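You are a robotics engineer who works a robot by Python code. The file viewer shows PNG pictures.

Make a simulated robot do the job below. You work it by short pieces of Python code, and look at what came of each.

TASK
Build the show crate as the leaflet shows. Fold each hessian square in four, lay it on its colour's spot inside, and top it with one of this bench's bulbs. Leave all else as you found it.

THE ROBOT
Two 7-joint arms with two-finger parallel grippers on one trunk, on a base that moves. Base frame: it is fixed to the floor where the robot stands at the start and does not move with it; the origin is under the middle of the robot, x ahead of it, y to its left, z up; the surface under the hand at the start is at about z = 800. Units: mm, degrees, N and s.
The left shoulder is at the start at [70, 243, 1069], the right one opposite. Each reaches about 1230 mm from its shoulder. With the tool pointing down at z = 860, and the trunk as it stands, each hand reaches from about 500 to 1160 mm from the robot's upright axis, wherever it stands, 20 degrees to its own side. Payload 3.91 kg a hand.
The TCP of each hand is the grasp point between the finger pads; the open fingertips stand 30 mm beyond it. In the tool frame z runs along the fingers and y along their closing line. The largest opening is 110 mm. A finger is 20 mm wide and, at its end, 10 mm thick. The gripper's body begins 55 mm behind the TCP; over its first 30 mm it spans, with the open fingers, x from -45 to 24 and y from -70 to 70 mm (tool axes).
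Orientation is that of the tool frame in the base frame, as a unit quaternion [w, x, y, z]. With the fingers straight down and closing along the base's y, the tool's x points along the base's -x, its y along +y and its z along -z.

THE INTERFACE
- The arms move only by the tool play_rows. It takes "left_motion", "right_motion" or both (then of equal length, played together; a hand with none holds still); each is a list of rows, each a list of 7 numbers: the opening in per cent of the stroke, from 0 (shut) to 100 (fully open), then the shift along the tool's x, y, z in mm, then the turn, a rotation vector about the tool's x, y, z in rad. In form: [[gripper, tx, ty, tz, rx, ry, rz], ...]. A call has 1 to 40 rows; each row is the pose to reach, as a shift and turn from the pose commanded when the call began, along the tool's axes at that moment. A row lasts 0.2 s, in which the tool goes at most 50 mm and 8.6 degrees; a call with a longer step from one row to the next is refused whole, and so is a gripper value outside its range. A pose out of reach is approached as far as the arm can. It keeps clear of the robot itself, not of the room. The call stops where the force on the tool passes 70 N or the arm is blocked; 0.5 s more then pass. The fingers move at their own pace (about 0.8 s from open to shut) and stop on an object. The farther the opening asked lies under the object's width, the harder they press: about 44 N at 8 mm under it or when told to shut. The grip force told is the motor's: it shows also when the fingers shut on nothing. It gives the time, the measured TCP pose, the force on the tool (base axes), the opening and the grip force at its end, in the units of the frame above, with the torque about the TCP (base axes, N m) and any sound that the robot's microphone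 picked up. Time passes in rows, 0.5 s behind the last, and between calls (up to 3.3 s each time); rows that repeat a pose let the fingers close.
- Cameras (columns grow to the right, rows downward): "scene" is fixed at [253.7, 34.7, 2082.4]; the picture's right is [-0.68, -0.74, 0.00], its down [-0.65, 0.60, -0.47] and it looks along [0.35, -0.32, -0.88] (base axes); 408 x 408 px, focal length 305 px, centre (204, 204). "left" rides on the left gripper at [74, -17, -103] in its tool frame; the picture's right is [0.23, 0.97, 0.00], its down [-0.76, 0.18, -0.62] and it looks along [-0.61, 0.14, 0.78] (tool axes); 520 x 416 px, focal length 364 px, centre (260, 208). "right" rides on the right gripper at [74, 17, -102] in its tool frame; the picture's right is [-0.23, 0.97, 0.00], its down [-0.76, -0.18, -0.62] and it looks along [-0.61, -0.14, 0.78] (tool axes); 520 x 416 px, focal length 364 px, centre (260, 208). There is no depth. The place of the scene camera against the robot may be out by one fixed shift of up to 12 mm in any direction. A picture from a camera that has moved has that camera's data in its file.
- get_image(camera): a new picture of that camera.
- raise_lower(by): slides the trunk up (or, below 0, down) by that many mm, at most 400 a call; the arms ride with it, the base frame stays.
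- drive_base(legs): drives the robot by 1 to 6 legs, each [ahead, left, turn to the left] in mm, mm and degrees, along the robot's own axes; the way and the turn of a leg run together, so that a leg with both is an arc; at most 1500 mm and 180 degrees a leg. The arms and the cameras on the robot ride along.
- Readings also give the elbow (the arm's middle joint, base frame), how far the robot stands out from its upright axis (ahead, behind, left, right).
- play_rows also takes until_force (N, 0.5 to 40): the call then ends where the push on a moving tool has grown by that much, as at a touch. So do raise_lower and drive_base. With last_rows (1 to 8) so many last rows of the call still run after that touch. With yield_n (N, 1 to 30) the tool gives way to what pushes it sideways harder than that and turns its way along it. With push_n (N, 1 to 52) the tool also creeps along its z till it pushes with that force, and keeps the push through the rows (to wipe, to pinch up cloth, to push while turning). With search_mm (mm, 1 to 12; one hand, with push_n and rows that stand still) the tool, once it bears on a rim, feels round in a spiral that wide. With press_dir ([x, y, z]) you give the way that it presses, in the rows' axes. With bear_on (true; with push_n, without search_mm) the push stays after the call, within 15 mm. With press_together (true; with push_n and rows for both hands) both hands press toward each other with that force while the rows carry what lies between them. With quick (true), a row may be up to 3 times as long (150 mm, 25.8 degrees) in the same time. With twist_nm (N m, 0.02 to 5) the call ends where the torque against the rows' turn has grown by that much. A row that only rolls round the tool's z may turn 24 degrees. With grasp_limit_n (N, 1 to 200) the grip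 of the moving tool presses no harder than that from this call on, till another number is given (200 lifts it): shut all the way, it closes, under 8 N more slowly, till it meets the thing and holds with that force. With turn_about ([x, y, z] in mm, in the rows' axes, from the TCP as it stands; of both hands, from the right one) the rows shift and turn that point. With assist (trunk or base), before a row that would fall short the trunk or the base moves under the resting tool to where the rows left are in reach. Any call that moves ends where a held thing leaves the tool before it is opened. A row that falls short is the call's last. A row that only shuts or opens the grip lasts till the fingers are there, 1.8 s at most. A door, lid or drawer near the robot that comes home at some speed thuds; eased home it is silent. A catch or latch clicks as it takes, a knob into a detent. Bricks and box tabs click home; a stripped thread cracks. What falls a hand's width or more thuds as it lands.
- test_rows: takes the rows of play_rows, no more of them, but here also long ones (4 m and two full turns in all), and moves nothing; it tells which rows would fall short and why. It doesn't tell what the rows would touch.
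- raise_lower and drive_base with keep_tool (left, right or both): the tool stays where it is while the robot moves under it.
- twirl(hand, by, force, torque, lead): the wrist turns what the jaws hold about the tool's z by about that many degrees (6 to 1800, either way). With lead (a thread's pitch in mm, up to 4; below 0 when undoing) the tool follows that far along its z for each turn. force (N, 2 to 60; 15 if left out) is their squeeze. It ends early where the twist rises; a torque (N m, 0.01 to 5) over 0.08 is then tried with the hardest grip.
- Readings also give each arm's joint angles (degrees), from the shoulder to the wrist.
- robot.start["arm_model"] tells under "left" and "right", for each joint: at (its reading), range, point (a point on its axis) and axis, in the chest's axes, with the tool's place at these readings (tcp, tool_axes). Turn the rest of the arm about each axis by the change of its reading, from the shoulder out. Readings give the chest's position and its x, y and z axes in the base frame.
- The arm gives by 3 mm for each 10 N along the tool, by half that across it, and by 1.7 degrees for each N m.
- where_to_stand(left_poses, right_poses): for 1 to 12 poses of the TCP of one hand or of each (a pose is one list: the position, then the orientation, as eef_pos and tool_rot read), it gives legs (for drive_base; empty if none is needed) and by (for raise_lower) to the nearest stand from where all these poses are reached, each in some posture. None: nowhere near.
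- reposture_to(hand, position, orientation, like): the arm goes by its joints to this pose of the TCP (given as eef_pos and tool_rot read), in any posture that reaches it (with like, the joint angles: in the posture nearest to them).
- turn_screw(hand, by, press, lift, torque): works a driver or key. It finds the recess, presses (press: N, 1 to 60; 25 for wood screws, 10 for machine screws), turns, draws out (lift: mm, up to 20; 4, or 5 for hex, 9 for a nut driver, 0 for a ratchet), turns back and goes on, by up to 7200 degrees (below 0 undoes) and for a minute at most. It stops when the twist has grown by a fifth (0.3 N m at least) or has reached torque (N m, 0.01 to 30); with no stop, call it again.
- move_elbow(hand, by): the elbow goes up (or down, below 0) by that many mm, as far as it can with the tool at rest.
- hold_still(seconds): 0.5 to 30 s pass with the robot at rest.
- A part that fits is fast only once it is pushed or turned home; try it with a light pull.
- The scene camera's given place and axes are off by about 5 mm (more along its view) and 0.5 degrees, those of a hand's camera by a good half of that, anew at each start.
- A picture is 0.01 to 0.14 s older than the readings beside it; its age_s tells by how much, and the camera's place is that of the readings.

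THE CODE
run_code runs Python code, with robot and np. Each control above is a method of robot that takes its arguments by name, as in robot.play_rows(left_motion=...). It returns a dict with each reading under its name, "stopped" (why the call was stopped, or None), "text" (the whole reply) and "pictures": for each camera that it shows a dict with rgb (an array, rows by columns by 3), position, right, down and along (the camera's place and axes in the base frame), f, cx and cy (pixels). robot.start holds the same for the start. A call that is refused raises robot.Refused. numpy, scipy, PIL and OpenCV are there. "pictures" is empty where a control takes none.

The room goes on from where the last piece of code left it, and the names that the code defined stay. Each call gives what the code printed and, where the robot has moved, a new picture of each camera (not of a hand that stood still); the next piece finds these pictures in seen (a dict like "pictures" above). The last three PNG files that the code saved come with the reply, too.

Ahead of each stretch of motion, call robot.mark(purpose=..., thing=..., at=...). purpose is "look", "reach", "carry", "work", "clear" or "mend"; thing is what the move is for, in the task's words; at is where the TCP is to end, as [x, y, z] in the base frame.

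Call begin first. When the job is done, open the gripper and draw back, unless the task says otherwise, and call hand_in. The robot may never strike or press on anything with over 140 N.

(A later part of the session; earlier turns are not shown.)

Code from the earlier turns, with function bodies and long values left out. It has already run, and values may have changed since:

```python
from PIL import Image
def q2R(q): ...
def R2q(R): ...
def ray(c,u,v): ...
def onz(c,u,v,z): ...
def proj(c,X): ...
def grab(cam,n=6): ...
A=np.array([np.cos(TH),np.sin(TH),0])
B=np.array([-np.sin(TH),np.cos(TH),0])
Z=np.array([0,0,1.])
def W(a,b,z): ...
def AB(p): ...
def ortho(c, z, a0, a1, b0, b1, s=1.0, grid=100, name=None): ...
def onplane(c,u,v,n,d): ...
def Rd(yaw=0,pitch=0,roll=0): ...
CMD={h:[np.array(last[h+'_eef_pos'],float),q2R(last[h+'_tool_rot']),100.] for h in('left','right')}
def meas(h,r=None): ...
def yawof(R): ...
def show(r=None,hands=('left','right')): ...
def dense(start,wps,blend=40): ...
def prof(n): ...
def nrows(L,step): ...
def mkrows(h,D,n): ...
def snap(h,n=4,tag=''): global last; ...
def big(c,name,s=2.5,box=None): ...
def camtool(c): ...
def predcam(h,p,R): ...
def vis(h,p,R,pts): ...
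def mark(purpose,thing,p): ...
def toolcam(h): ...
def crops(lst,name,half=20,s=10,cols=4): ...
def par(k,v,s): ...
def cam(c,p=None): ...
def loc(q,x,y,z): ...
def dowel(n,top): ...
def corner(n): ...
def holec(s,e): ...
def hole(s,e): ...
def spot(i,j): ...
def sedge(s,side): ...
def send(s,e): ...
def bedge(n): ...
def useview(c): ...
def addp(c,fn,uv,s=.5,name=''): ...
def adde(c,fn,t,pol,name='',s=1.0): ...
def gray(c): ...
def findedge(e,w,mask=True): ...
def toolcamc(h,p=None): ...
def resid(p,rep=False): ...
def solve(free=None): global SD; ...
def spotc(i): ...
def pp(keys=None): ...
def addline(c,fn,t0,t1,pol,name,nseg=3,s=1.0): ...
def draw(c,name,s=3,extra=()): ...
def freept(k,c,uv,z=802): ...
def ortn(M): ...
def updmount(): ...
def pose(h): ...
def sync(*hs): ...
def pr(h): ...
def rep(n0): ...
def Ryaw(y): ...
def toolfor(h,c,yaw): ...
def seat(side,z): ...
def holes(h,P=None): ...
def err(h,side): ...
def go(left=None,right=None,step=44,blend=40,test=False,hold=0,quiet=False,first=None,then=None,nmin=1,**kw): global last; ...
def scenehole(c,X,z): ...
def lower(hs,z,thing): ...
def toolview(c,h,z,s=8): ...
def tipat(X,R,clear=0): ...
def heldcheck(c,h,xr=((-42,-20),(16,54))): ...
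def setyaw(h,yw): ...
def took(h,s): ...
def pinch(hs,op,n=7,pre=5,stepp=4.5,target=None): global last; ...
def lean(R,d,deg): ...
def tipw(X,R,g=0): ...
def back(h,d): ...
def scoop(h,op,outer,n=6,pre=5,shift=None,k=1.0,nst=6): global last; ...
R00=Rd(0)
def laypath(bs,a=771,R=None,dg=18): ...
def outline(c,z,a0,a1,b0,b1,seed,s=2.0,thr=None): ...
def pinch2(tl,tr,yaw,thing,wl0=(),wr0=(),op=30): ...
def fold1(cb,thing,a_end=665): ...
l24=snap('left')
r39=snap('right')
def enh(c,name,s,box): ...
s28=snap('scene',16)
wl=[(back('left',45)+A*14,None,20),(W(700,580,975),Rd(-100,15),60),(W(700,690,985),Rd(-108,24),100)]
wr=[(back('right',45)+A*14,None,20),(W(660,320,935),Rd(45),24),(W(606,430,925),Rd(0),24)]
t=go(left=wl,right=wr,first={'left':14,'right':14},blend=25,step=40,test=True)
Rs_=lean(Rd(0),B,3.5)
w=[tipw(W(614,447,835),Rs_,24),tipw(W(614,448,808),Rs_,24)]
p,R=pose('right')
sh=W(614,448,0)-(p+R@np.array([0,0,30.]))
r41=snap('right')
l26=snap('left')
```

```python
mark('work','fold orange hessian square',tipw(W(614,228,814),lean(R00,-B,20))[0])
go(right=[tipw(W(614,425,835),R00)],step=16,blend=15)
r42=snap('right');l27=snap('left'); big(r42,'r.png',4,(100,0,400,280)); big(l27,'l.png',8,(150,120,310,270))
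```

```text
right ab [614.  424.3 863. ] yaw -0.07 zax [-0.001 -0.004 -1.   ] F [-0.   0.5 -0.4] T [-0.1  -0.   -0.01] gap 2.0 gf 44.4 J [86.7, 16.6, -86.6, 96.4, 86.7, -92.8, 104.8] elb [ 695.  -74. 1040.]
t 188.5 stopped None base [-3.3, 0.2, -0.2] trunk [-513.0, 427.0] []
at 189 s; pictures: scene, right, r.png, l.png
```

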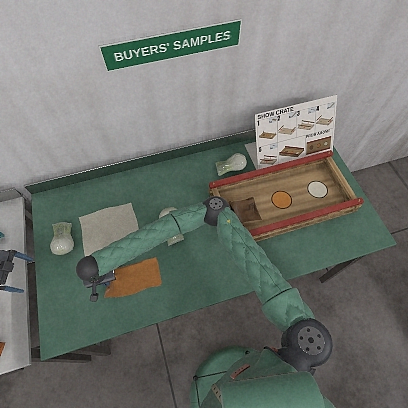

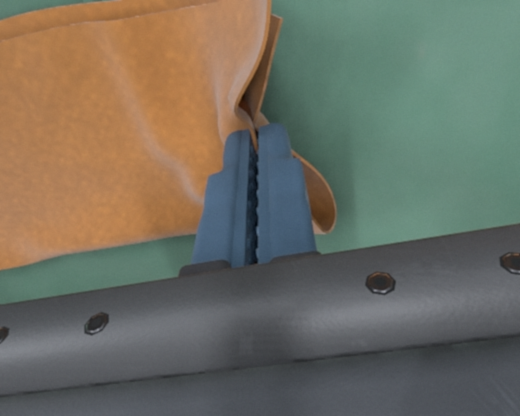

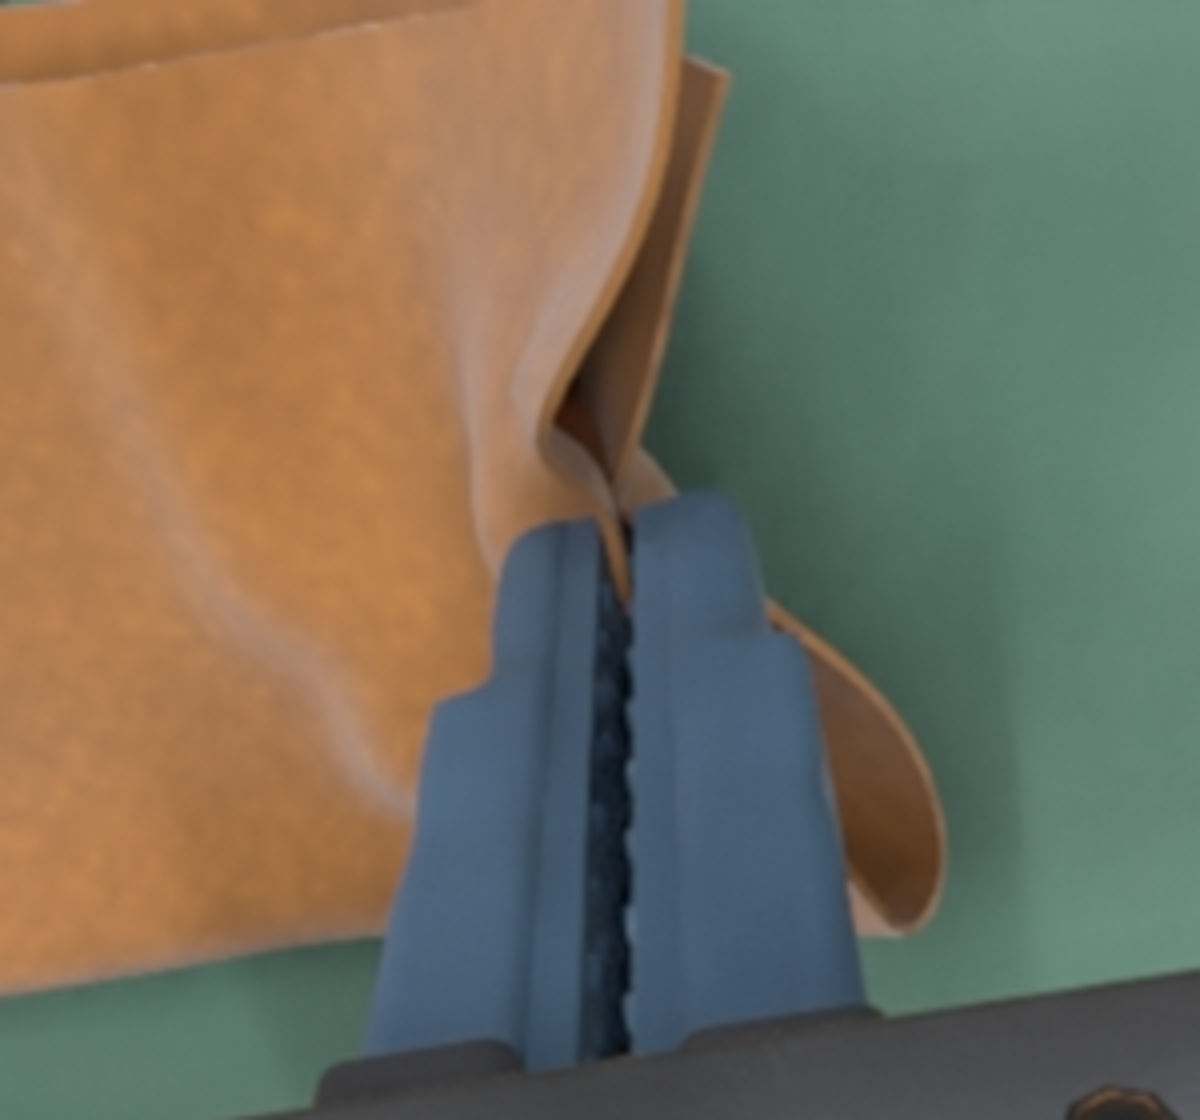

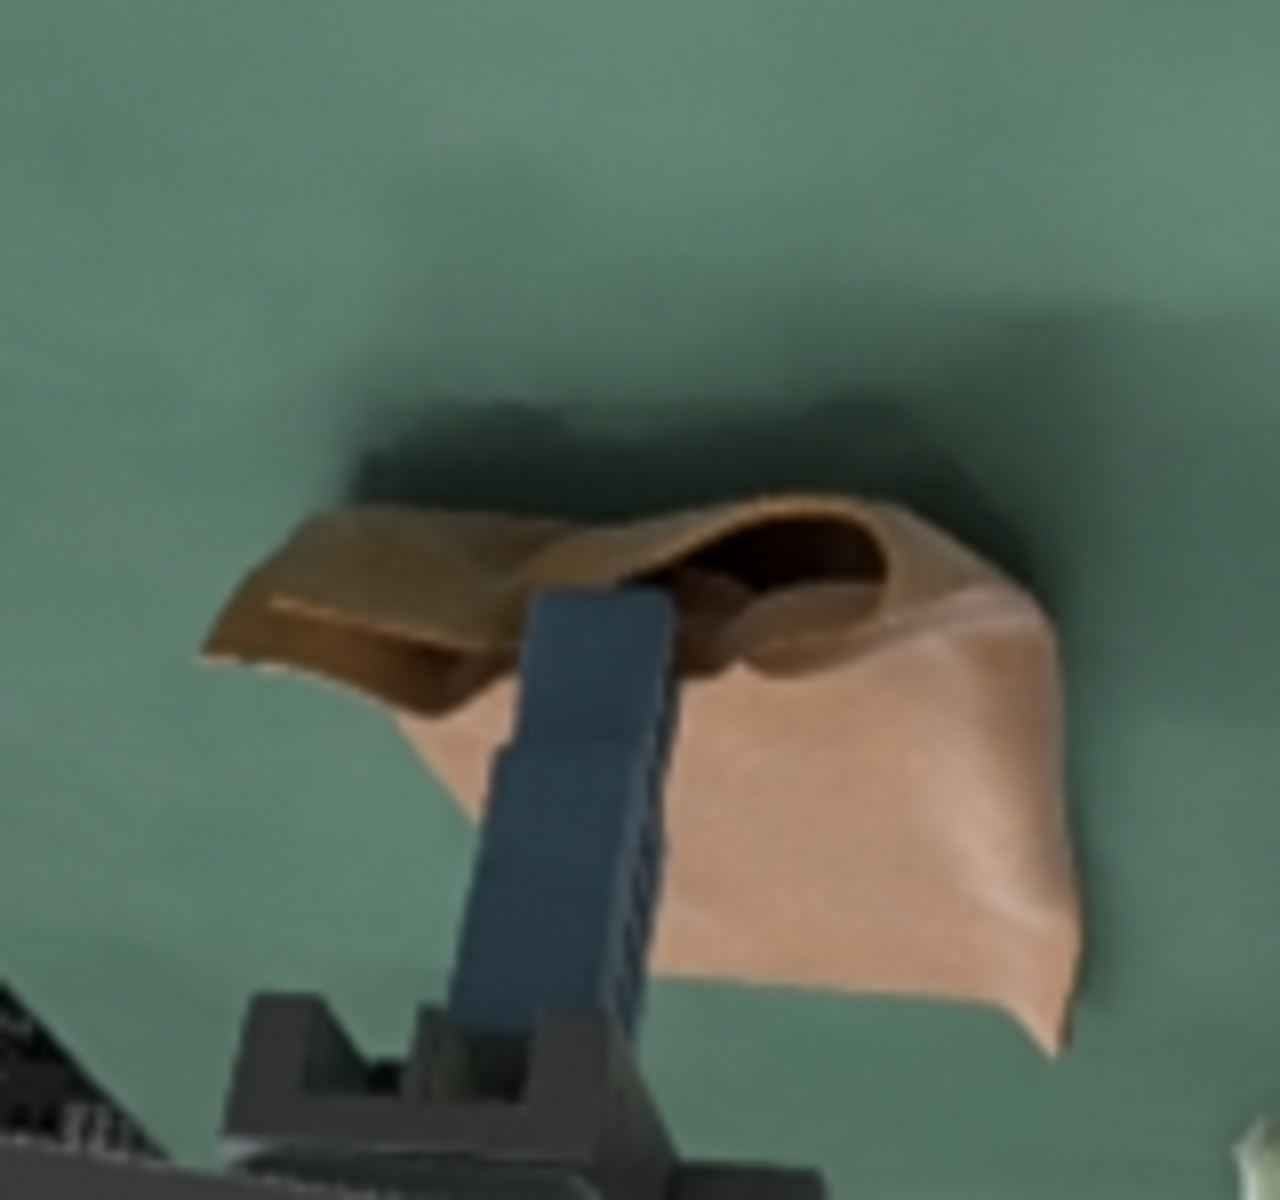

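```python
path=[(388,872,4),(336,890,10),(290,880,14),(250,850,18),(223,814,20)]
w=[tipw(W(614,b,z),lean(R00,-B,dg)) for b,z,dg in path]
go(right=w,step=18,blend=15)
r43=snap('right');l28=snap('left'); s30=snap('scene',8); ortho(cam(s30),803,480,760,60,500,2.5,grid=50,name='o.png');
big(r43,'r.png',2.5); big(l28,'l.png',8,(170,140,330,290))
```

```text
right ab [613.5 212.3 840.4] yaw 0.04 zax [ 0.001  0.333 -0.943] F [-0.1 -0.  -0.6] T [ 0.    0.01 -0.01] gap 2.0 gf 43.9 J [78.3, 45.7, -81.7, 124.3, 78.3, -75.3, 103.2] elb [ 679. -350.  992.]
t 193.1 stopped None base [-3.3, 0.2, -0.2] trunk [-513.0, 427.0] []
at 193 s; pictures: scene, right, o.png, r.png, l.png
```

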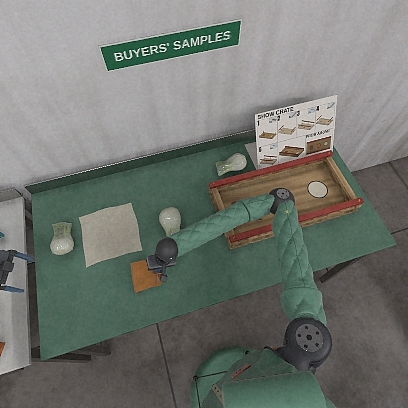

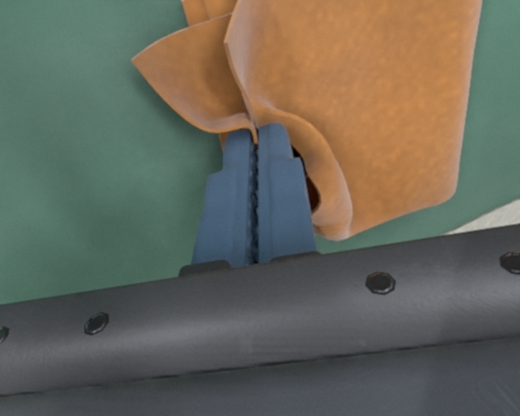

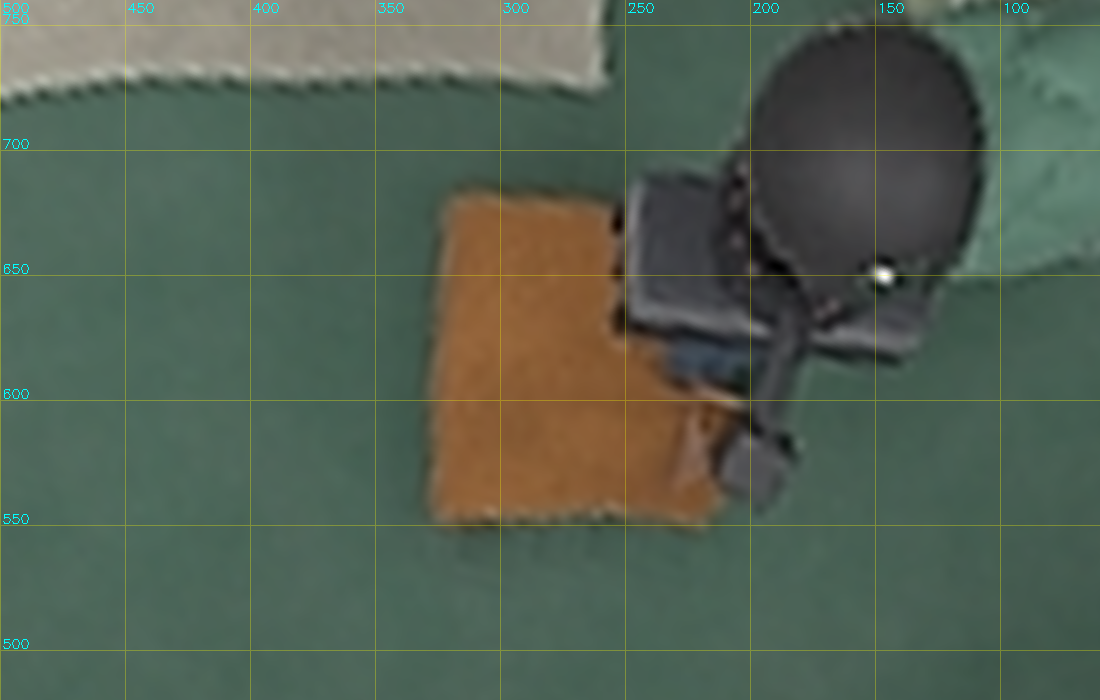

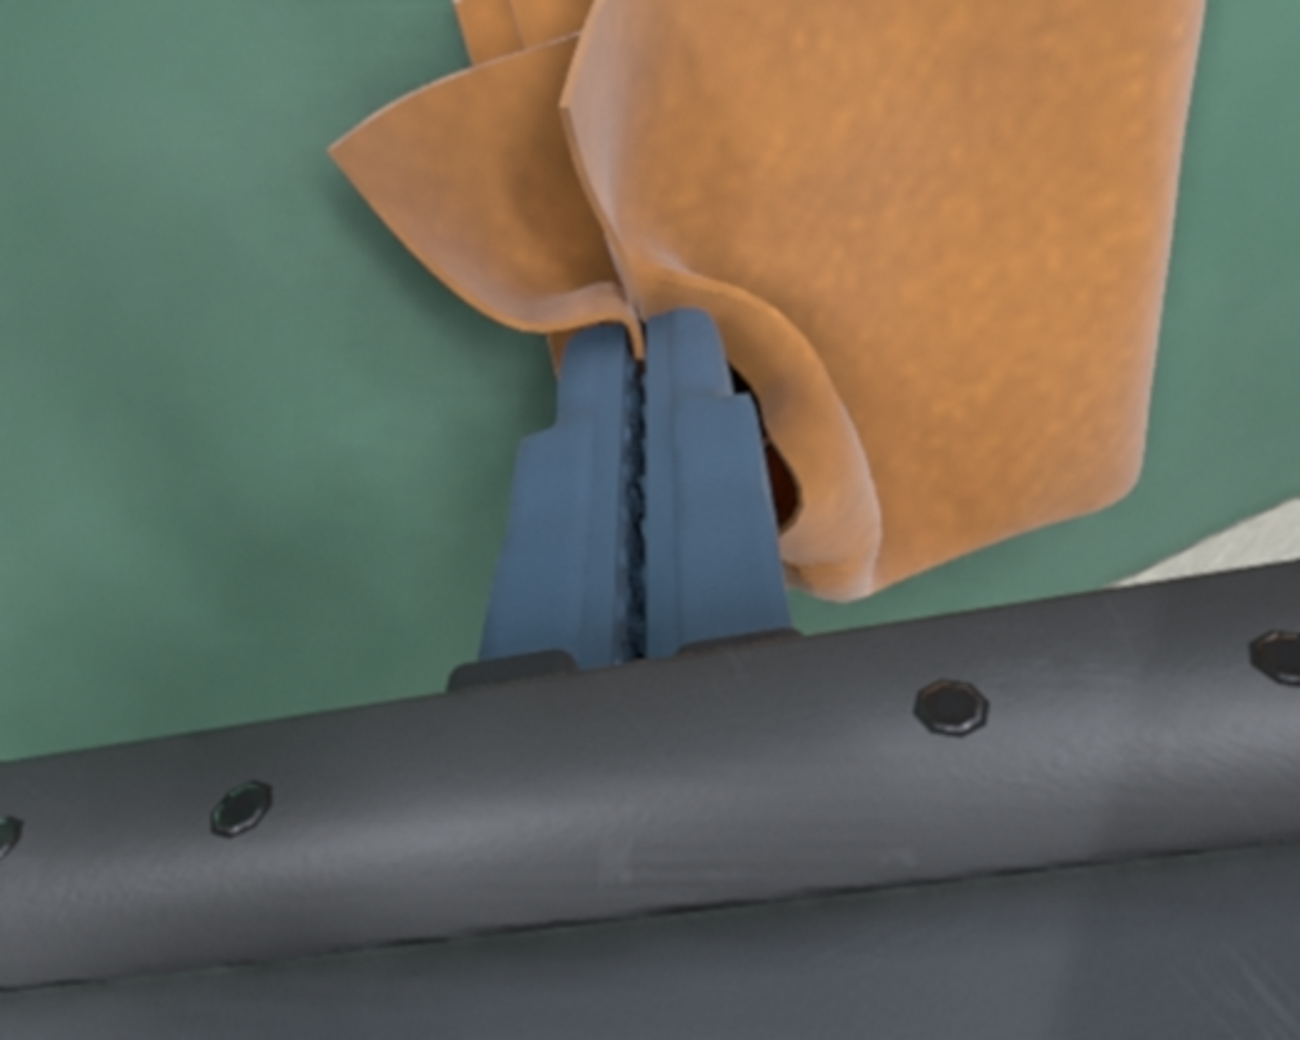

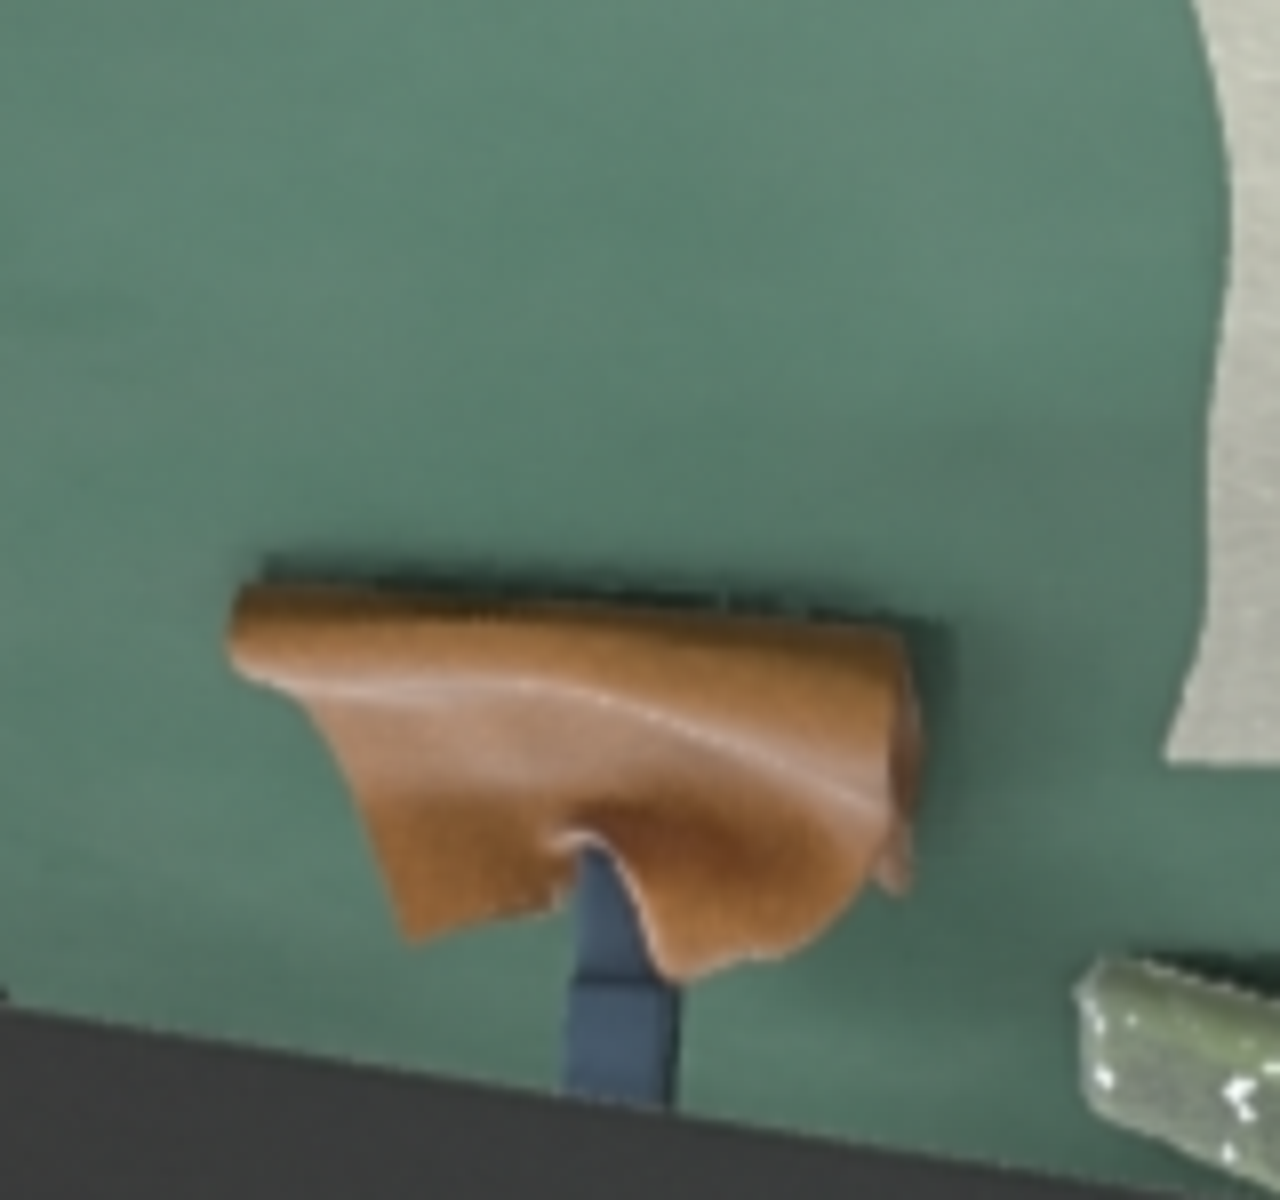

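```python
sync('right')
p0=CMD['right'][0]
w=[(p0-14*B+8*Z,None,10),(p0-36*B+50*Z,None,20),(W(603,280,935),Rd(0),34)]
mark('clear','orange hessian square',w[-1][0])
go(right=w,first={'right':10},step=28,blend=14)
r44=snap('right');l29=snap('left'); ortho(cam(r44),806,530,710,170,370,6,grid=20,name='o.png');
big(r44,'r.png',2.5); big(l29,'l.png',8,(170,140,330,290))
```

```text
right ab [602.9 279.7 935.8] yaw -0.07 zax [-0.004  0.007 -1.   ] F [-0.1  0.  -0.3] T [-0.   -0.02 -0.01] gap 37.8 gf 0.1 J [90.1, 31.2, -82.6, 113.6, 92.5, -96.2, 107.6] elb [ 708. -212. 1073.]
t 196.1 stopped None base [-3.3, 0.2, -0.2] trunk [-513.0, 427.0] []
at 196 s; pictures: scene, right, o.png, r.png, l.png
```

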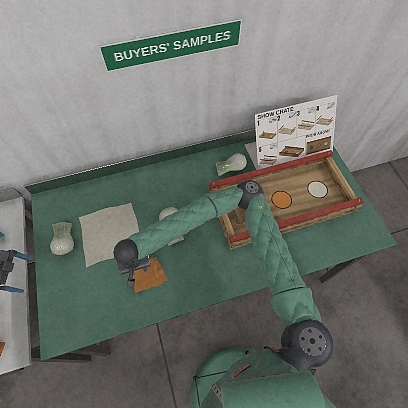

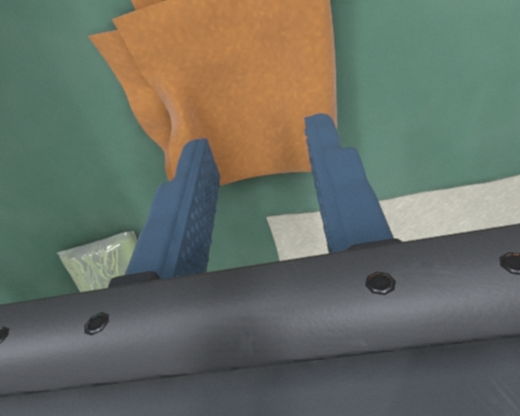

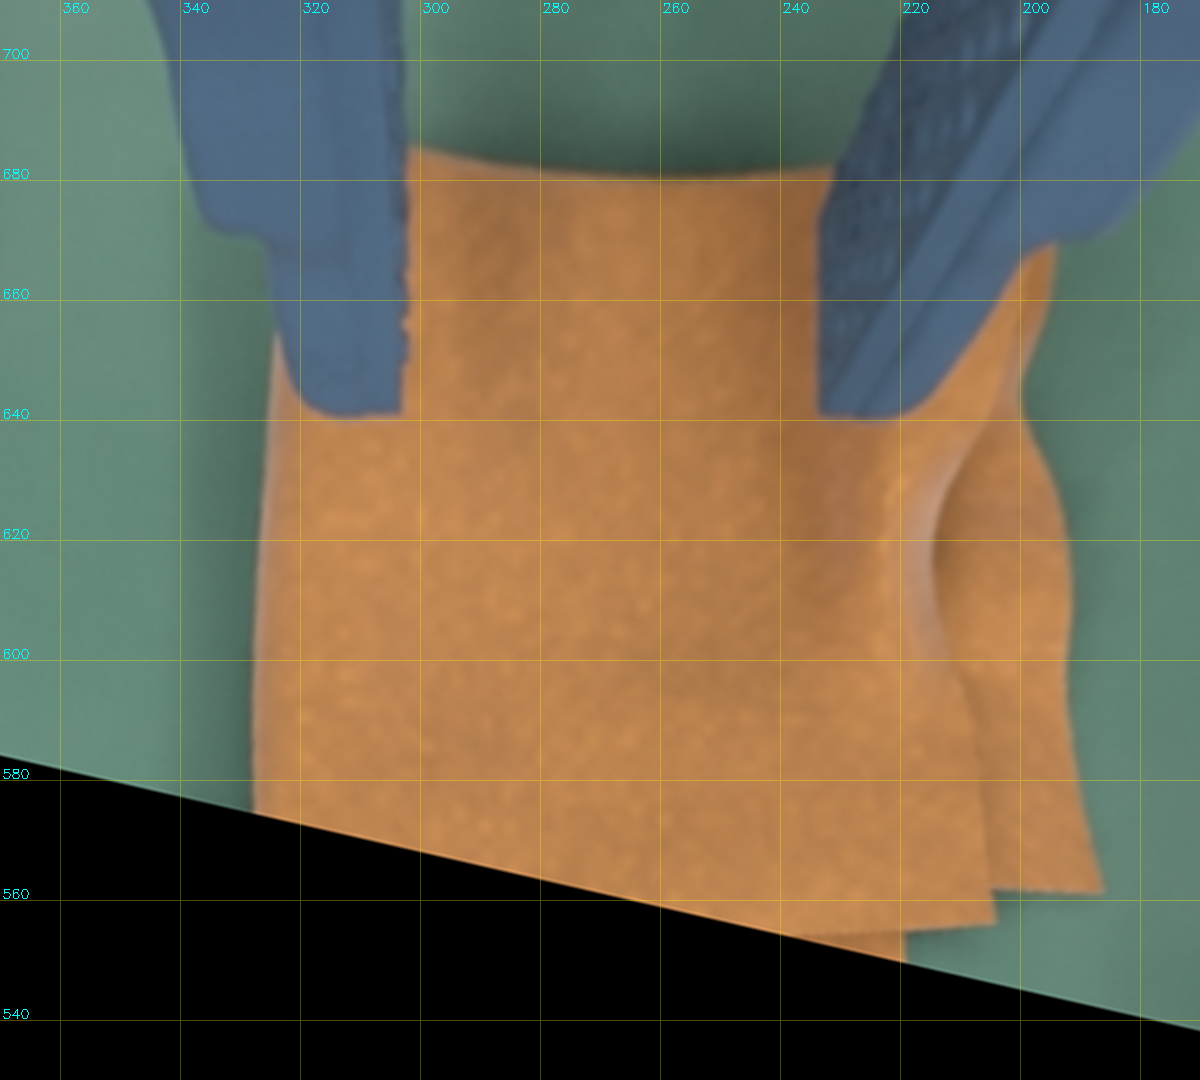

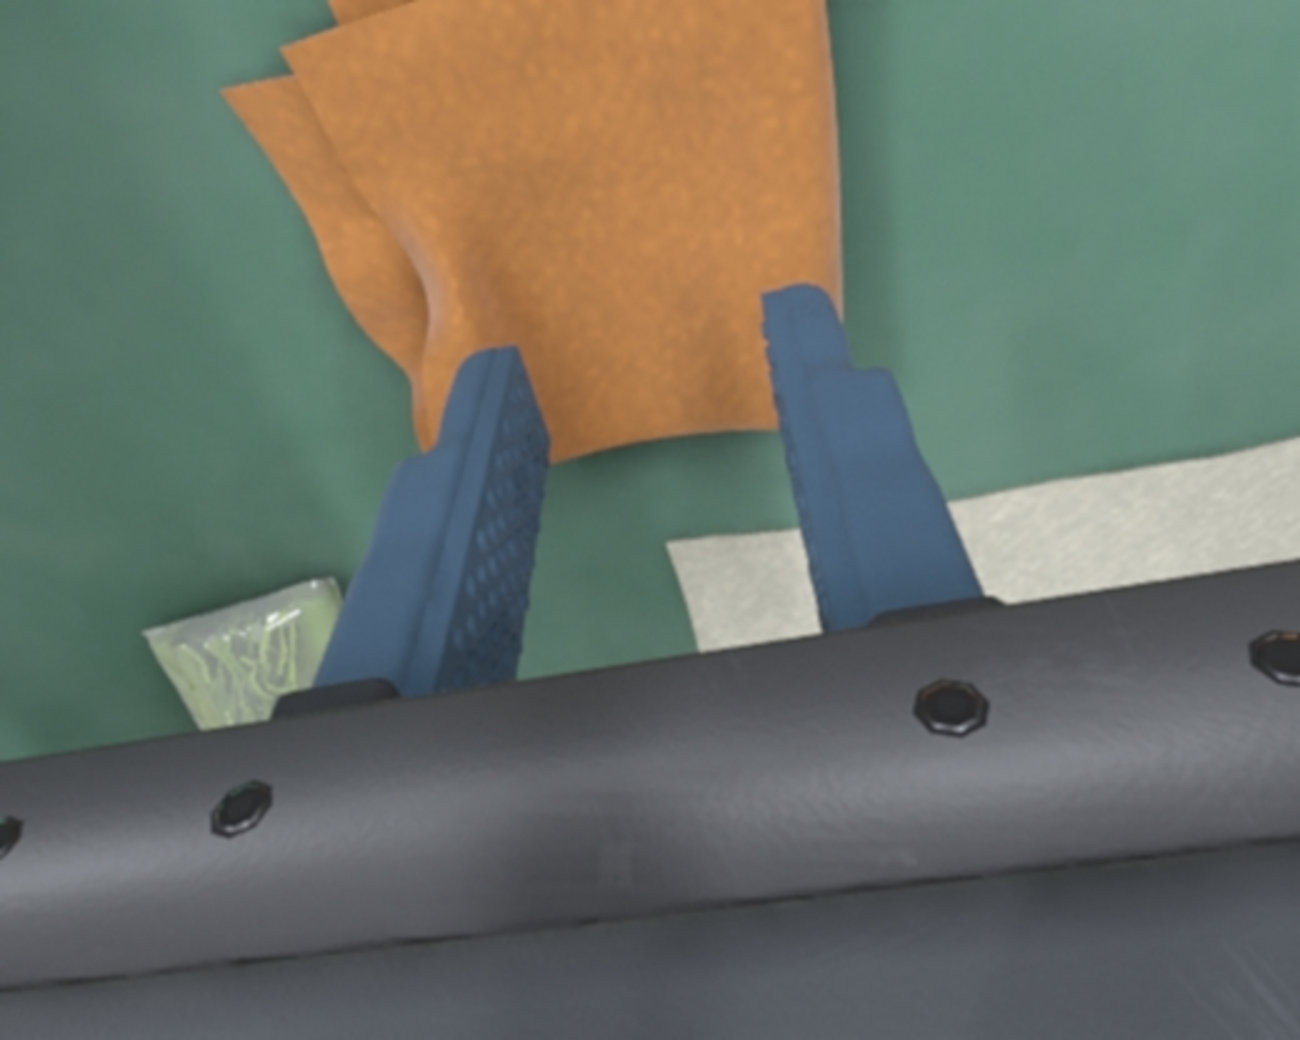

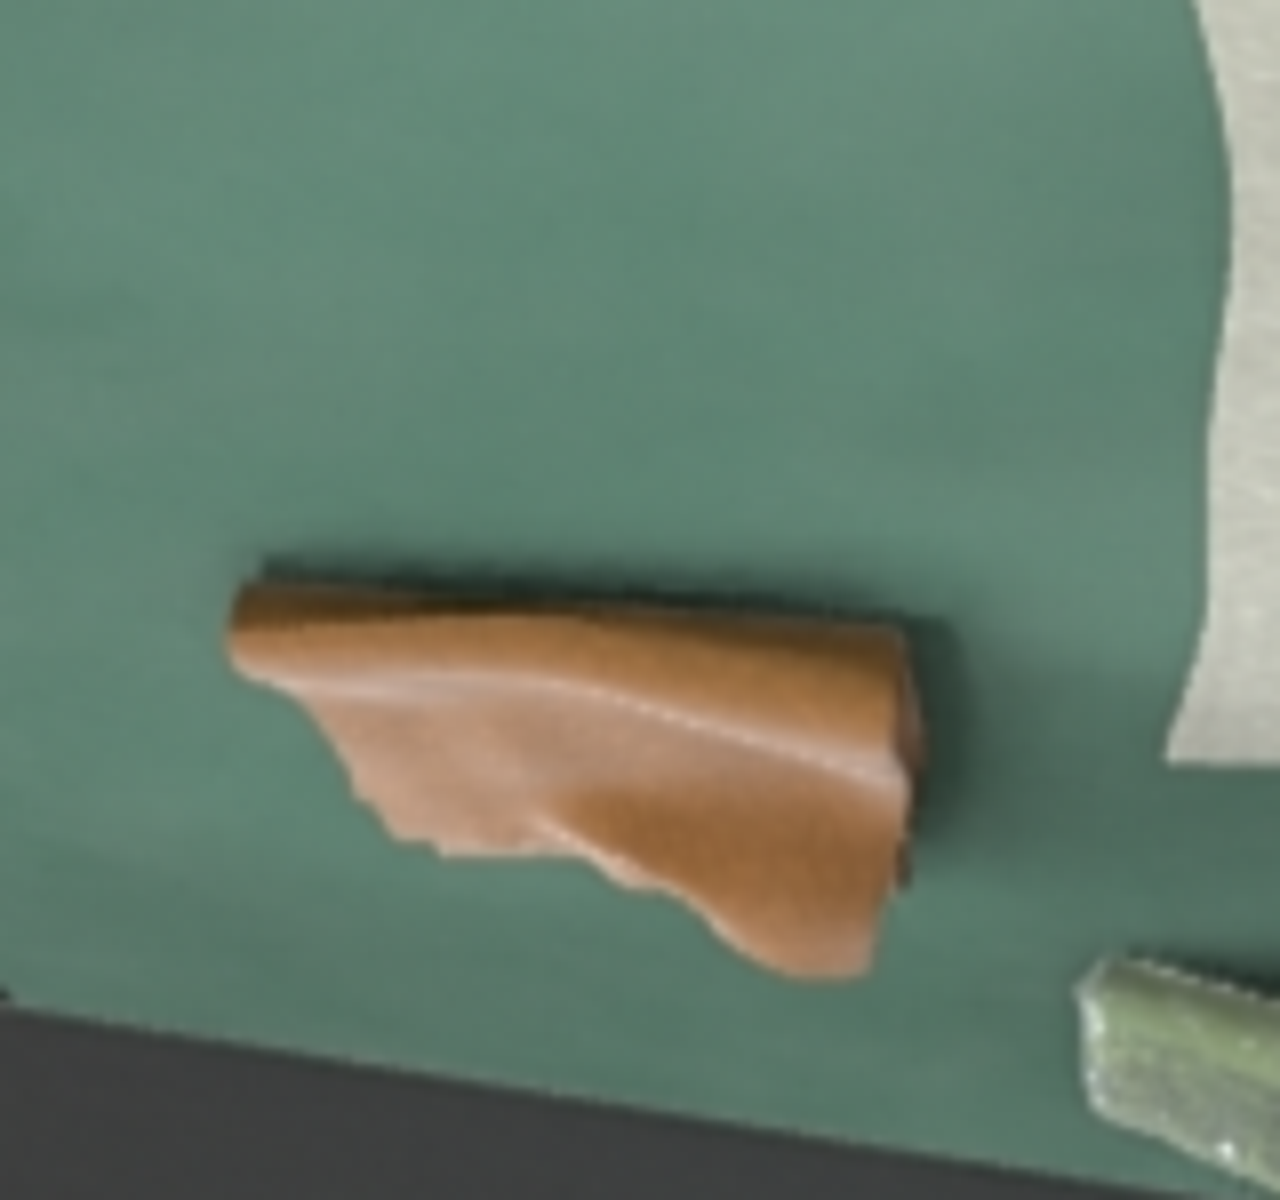

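```python
s31=snap('scene',16); ortho(cam(s31),803,520,710,160,370,5,grid=20,name='o.png')
ortho(cam(r43),802.5,530,640,170,290,8,grid=10,name='p.png')
ortho(cam(l29),802.5,520,720,140,370,5,grid=20,name='q.png');
```

```text
at 196 s; pictures: o.png, p.png, q.png
```

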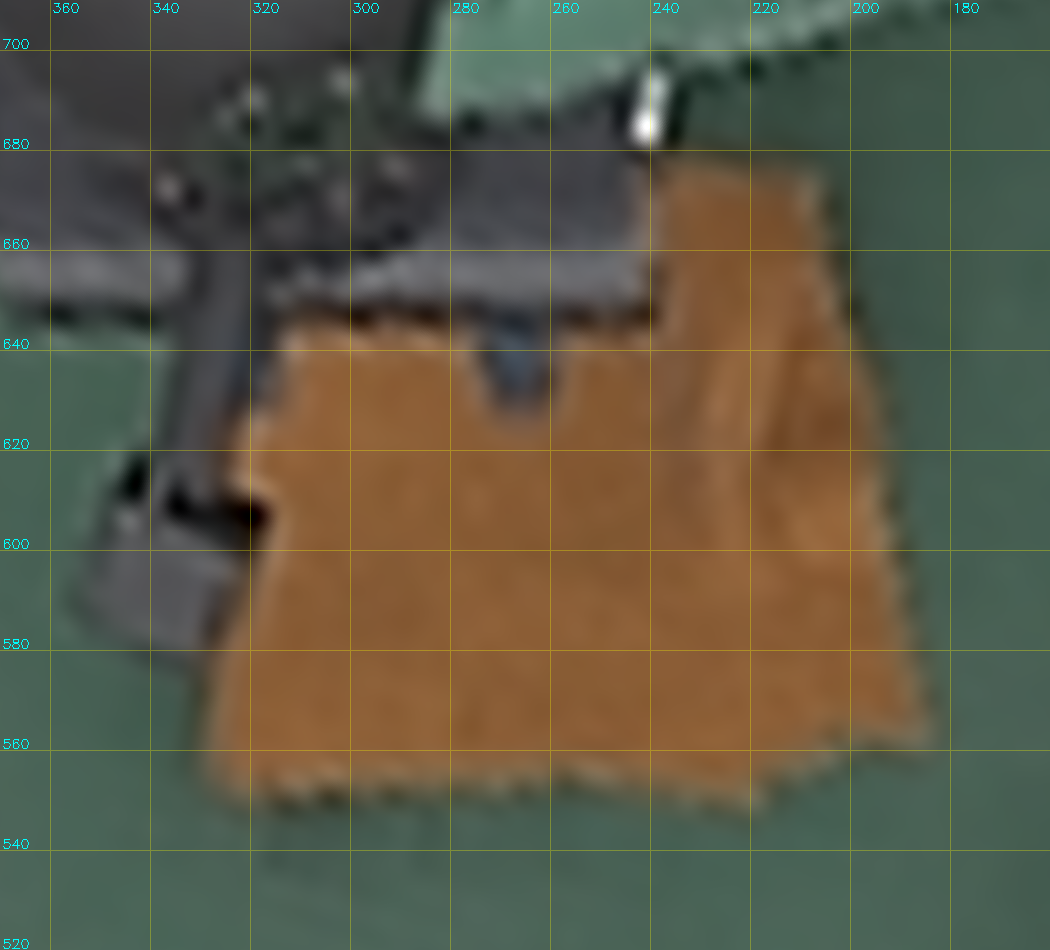

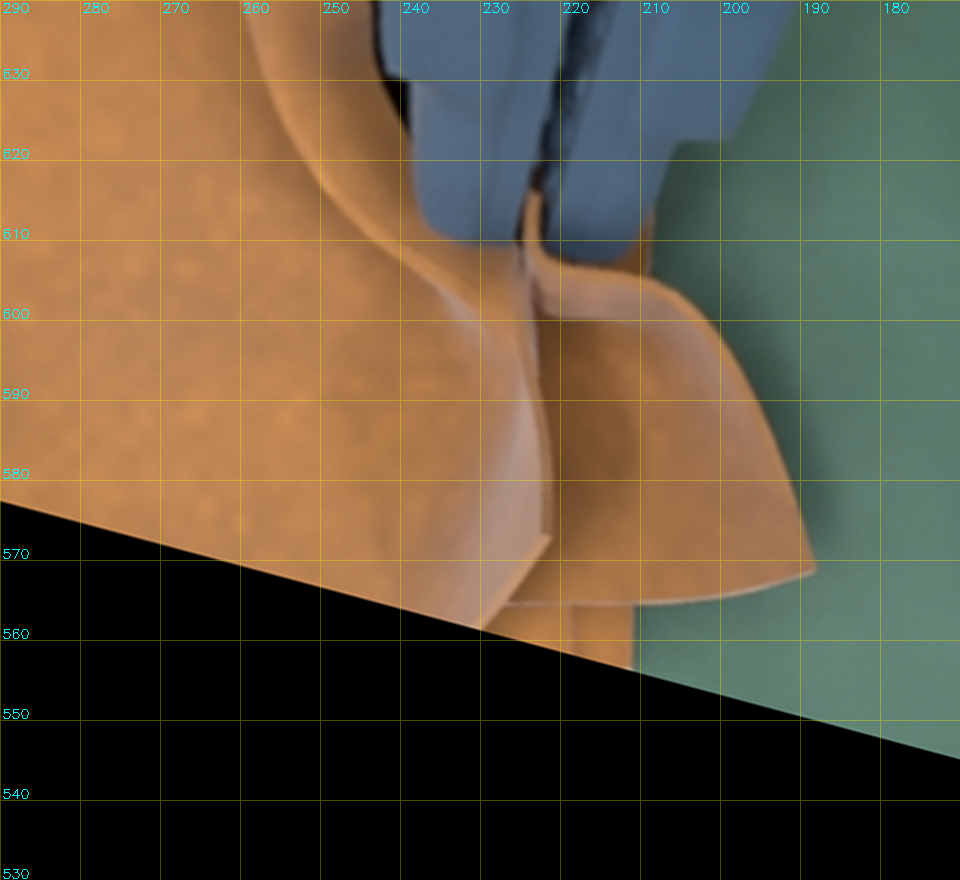

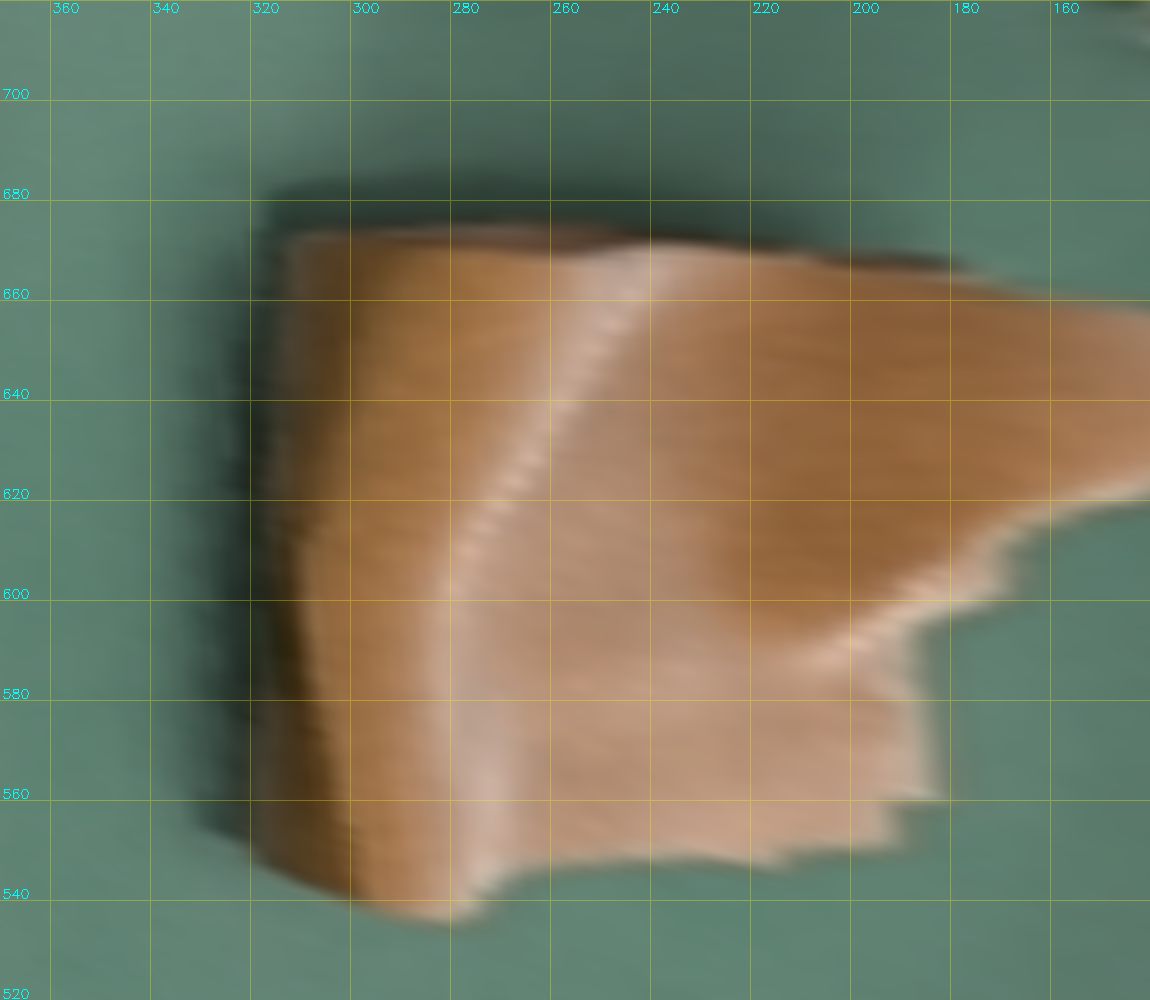

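```python
sync('right')
Rs_=lean(Rd(0),B,4)
w=[tipw(W(615,315,850),Rs_,32),tipw(W(615,315,813),Rs_,32)]
mark('reach','orange hessian square',w[-1][0])
go(right=w,step=25,blend=10)
scoop('right',32,B,pre=6)
r45=snap('right');l30=snap('left'); big(r45,'r.png',2.5); big(l30,'l.png',8,(170,140,330,290))
```

```text
right ab [615.5 316.9 842.2] yaw -0.07 zax [ 0.001 -0.069 -0.998] F [-0.3  0.3 -0.1] T [-0.04 -0.02  0.  ] gap 35.1 gf 0.0 J [86.5, 26.4, -88.3, 107.4, 87.4, -94.7, 106.1] elb [ 707. -167. 1033.]
t 197.8 stopped None base [-3.3, 0.2, -0.2] trunk [-513.0, 427.0] []
right ab [615.2 301.2 833.3] yaw -0.33 zax [ 0.004 -0.067 -0.998] F [0.9 4.5 5.7] T [ 0.04 -0.   -0.01] gap 7.8 gf 39.3 J [85.7, 28.1, -88.5, 109.1, 86.5, -94.3, 106.3] elb [ 707. -183. 1027.]
t 200.8 stopped None base [-3.3, 0.2, -0.2] trunk [-508.0, 432.0] []
at 201 s; pictures: scene, right, r.png, l.png
```

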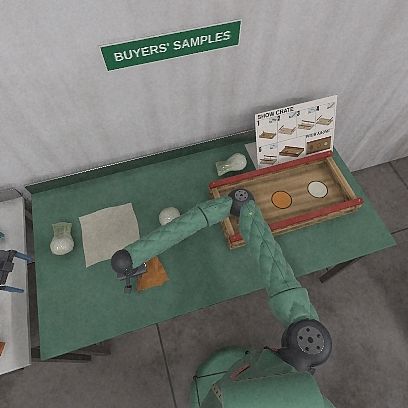

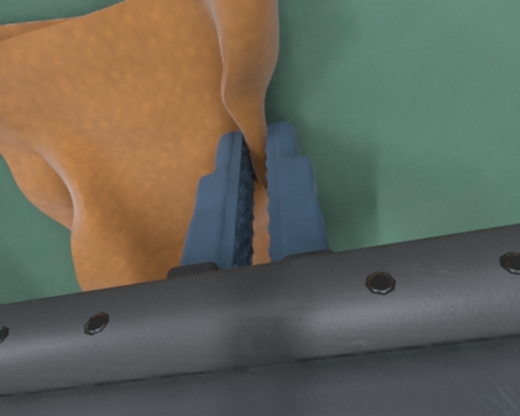

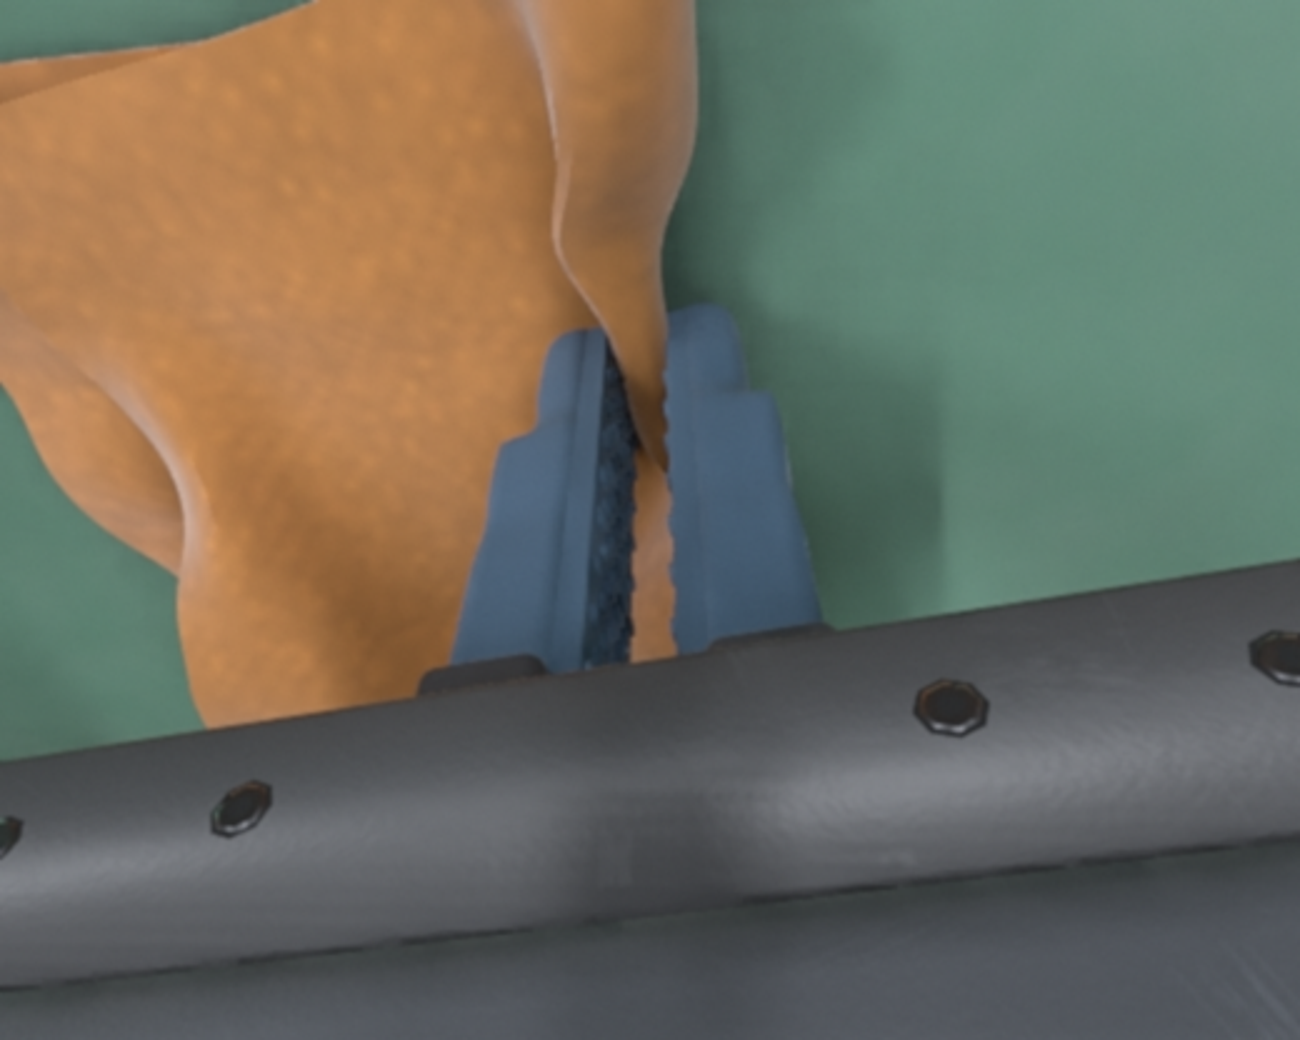

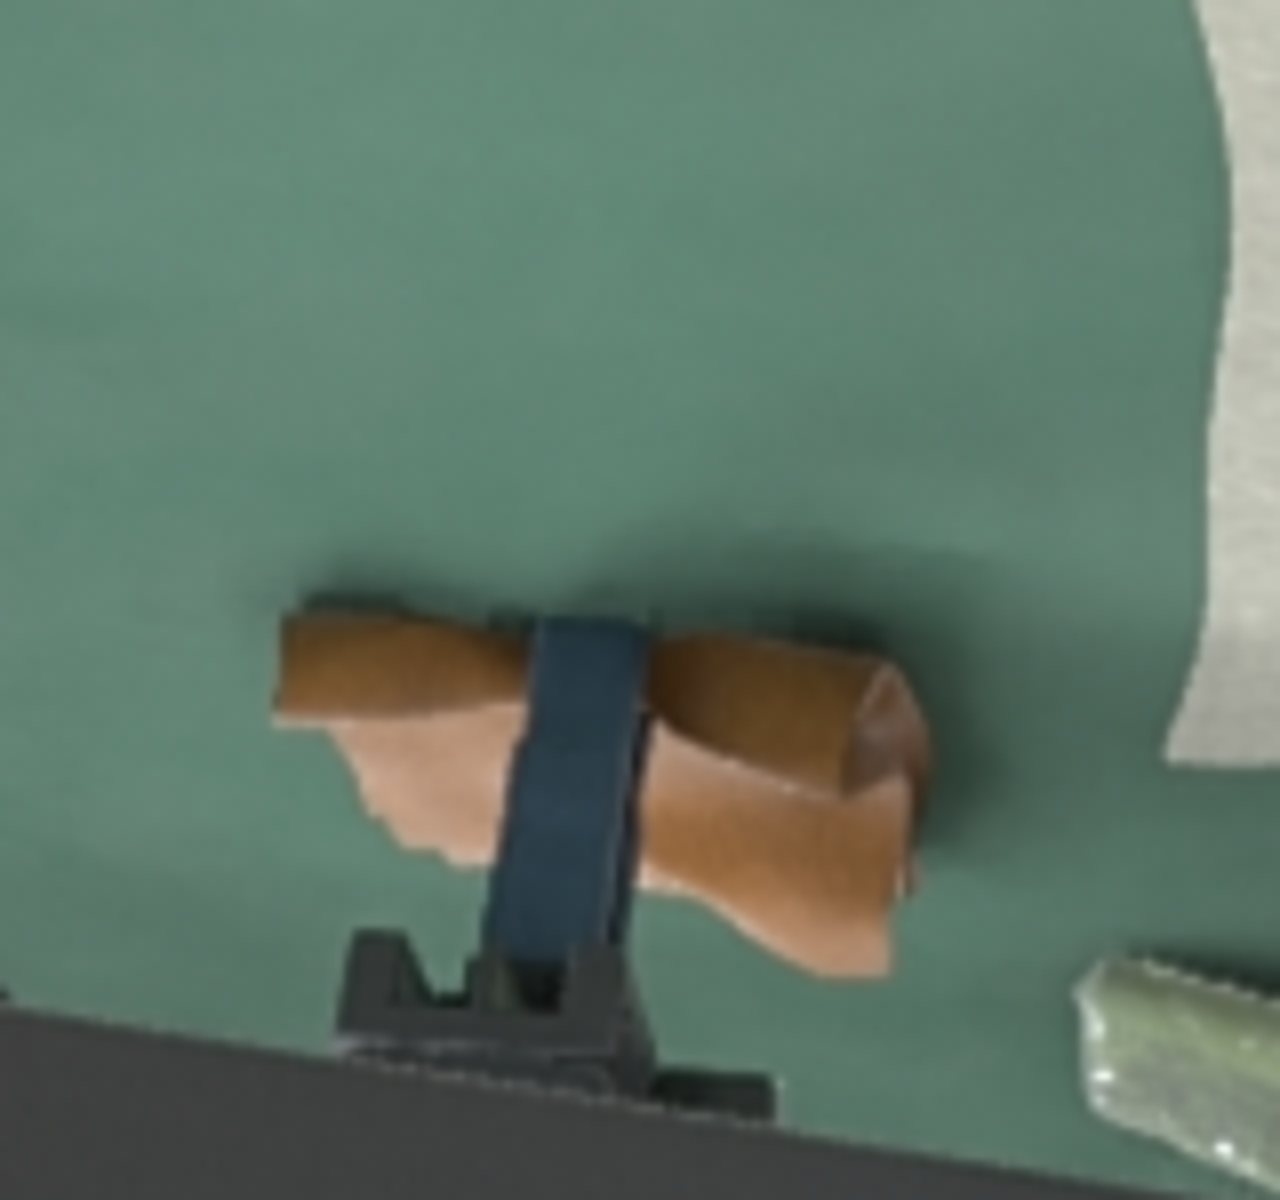

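```python
def laypath(bs,a=771,R=None,dg=18):
    R=Rd(0) if R is None else R; e=bs+41
    return [tipw(W(a,e-142,945),R),tipw(W(a,e-108,915),lean(R,B,4)),tipw(W(a,e-52,868),lean(R,B,dg*.6)),tipw(W(a,e,823),lean(R,B,dg))]
lp=laypath(-434)
w=[tipw(W(615,297,840),Rd(0)),tipw(W(615,265,925),Rd(0)),tipw(W(640,170,1030),Rd(0)),tipw(W(771,-480,1030),Rd(0)),lp[0]]
t=go(right=w+lp[1:],test=True)
if 'every row' in t['text']:
    mark('carry','orange hessian square',lp[-1][0])
    go(right=w,step=36,blend=25,first={'right':0}); sync('right')
    sn=snap('scene',6); big(sn,'s.png',8,(250,140,370,240))
    go(right=lp[1:],step=18,blend=18)
    r46=snap('right'); big(r46,'r.png',2.5); ortho(cam(r46),816,680,860,-540,-350,5,grid=20,name='o.png')
```

```text
30 rows: every row is in reach
right ab [ 774.6 -535.3  973.4] yaw 0.18 zax [-0.007 -0.004 -1.   ] F [-0.1  0.2  0. ] T [-0.02  0.    0.  ] gap 3.1 gf 44.3 J [92.2, 103.4, -80.0, 103.8, 92.2, -101.9, 25.3] elb [ 310. -713. 1066.]
t 208.3 stopped None base [-3.3, 0.2, -0.2] trunk [-508.0, 432.0] []
right ab [ 771.2 -383.4  853.6] yaw -0.02 zax [ 0.001 -0.305 -0.952] F [-0.1 -0.3  3.9] T [-0.11 -0.02  0.  ] gap 3.1 gf 44.1 J [84.1, 92.8, -86.8, 116.3, 76.9, -100.4, 47.8] elb [ 405. -676. 1063.]
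t 212.2 stopped None base [-3.3, 0.2, -0.2] trunk [-508.0, 432.0] []
at 212 s; pictures: scene, right, s.png, r.png, o.png
```

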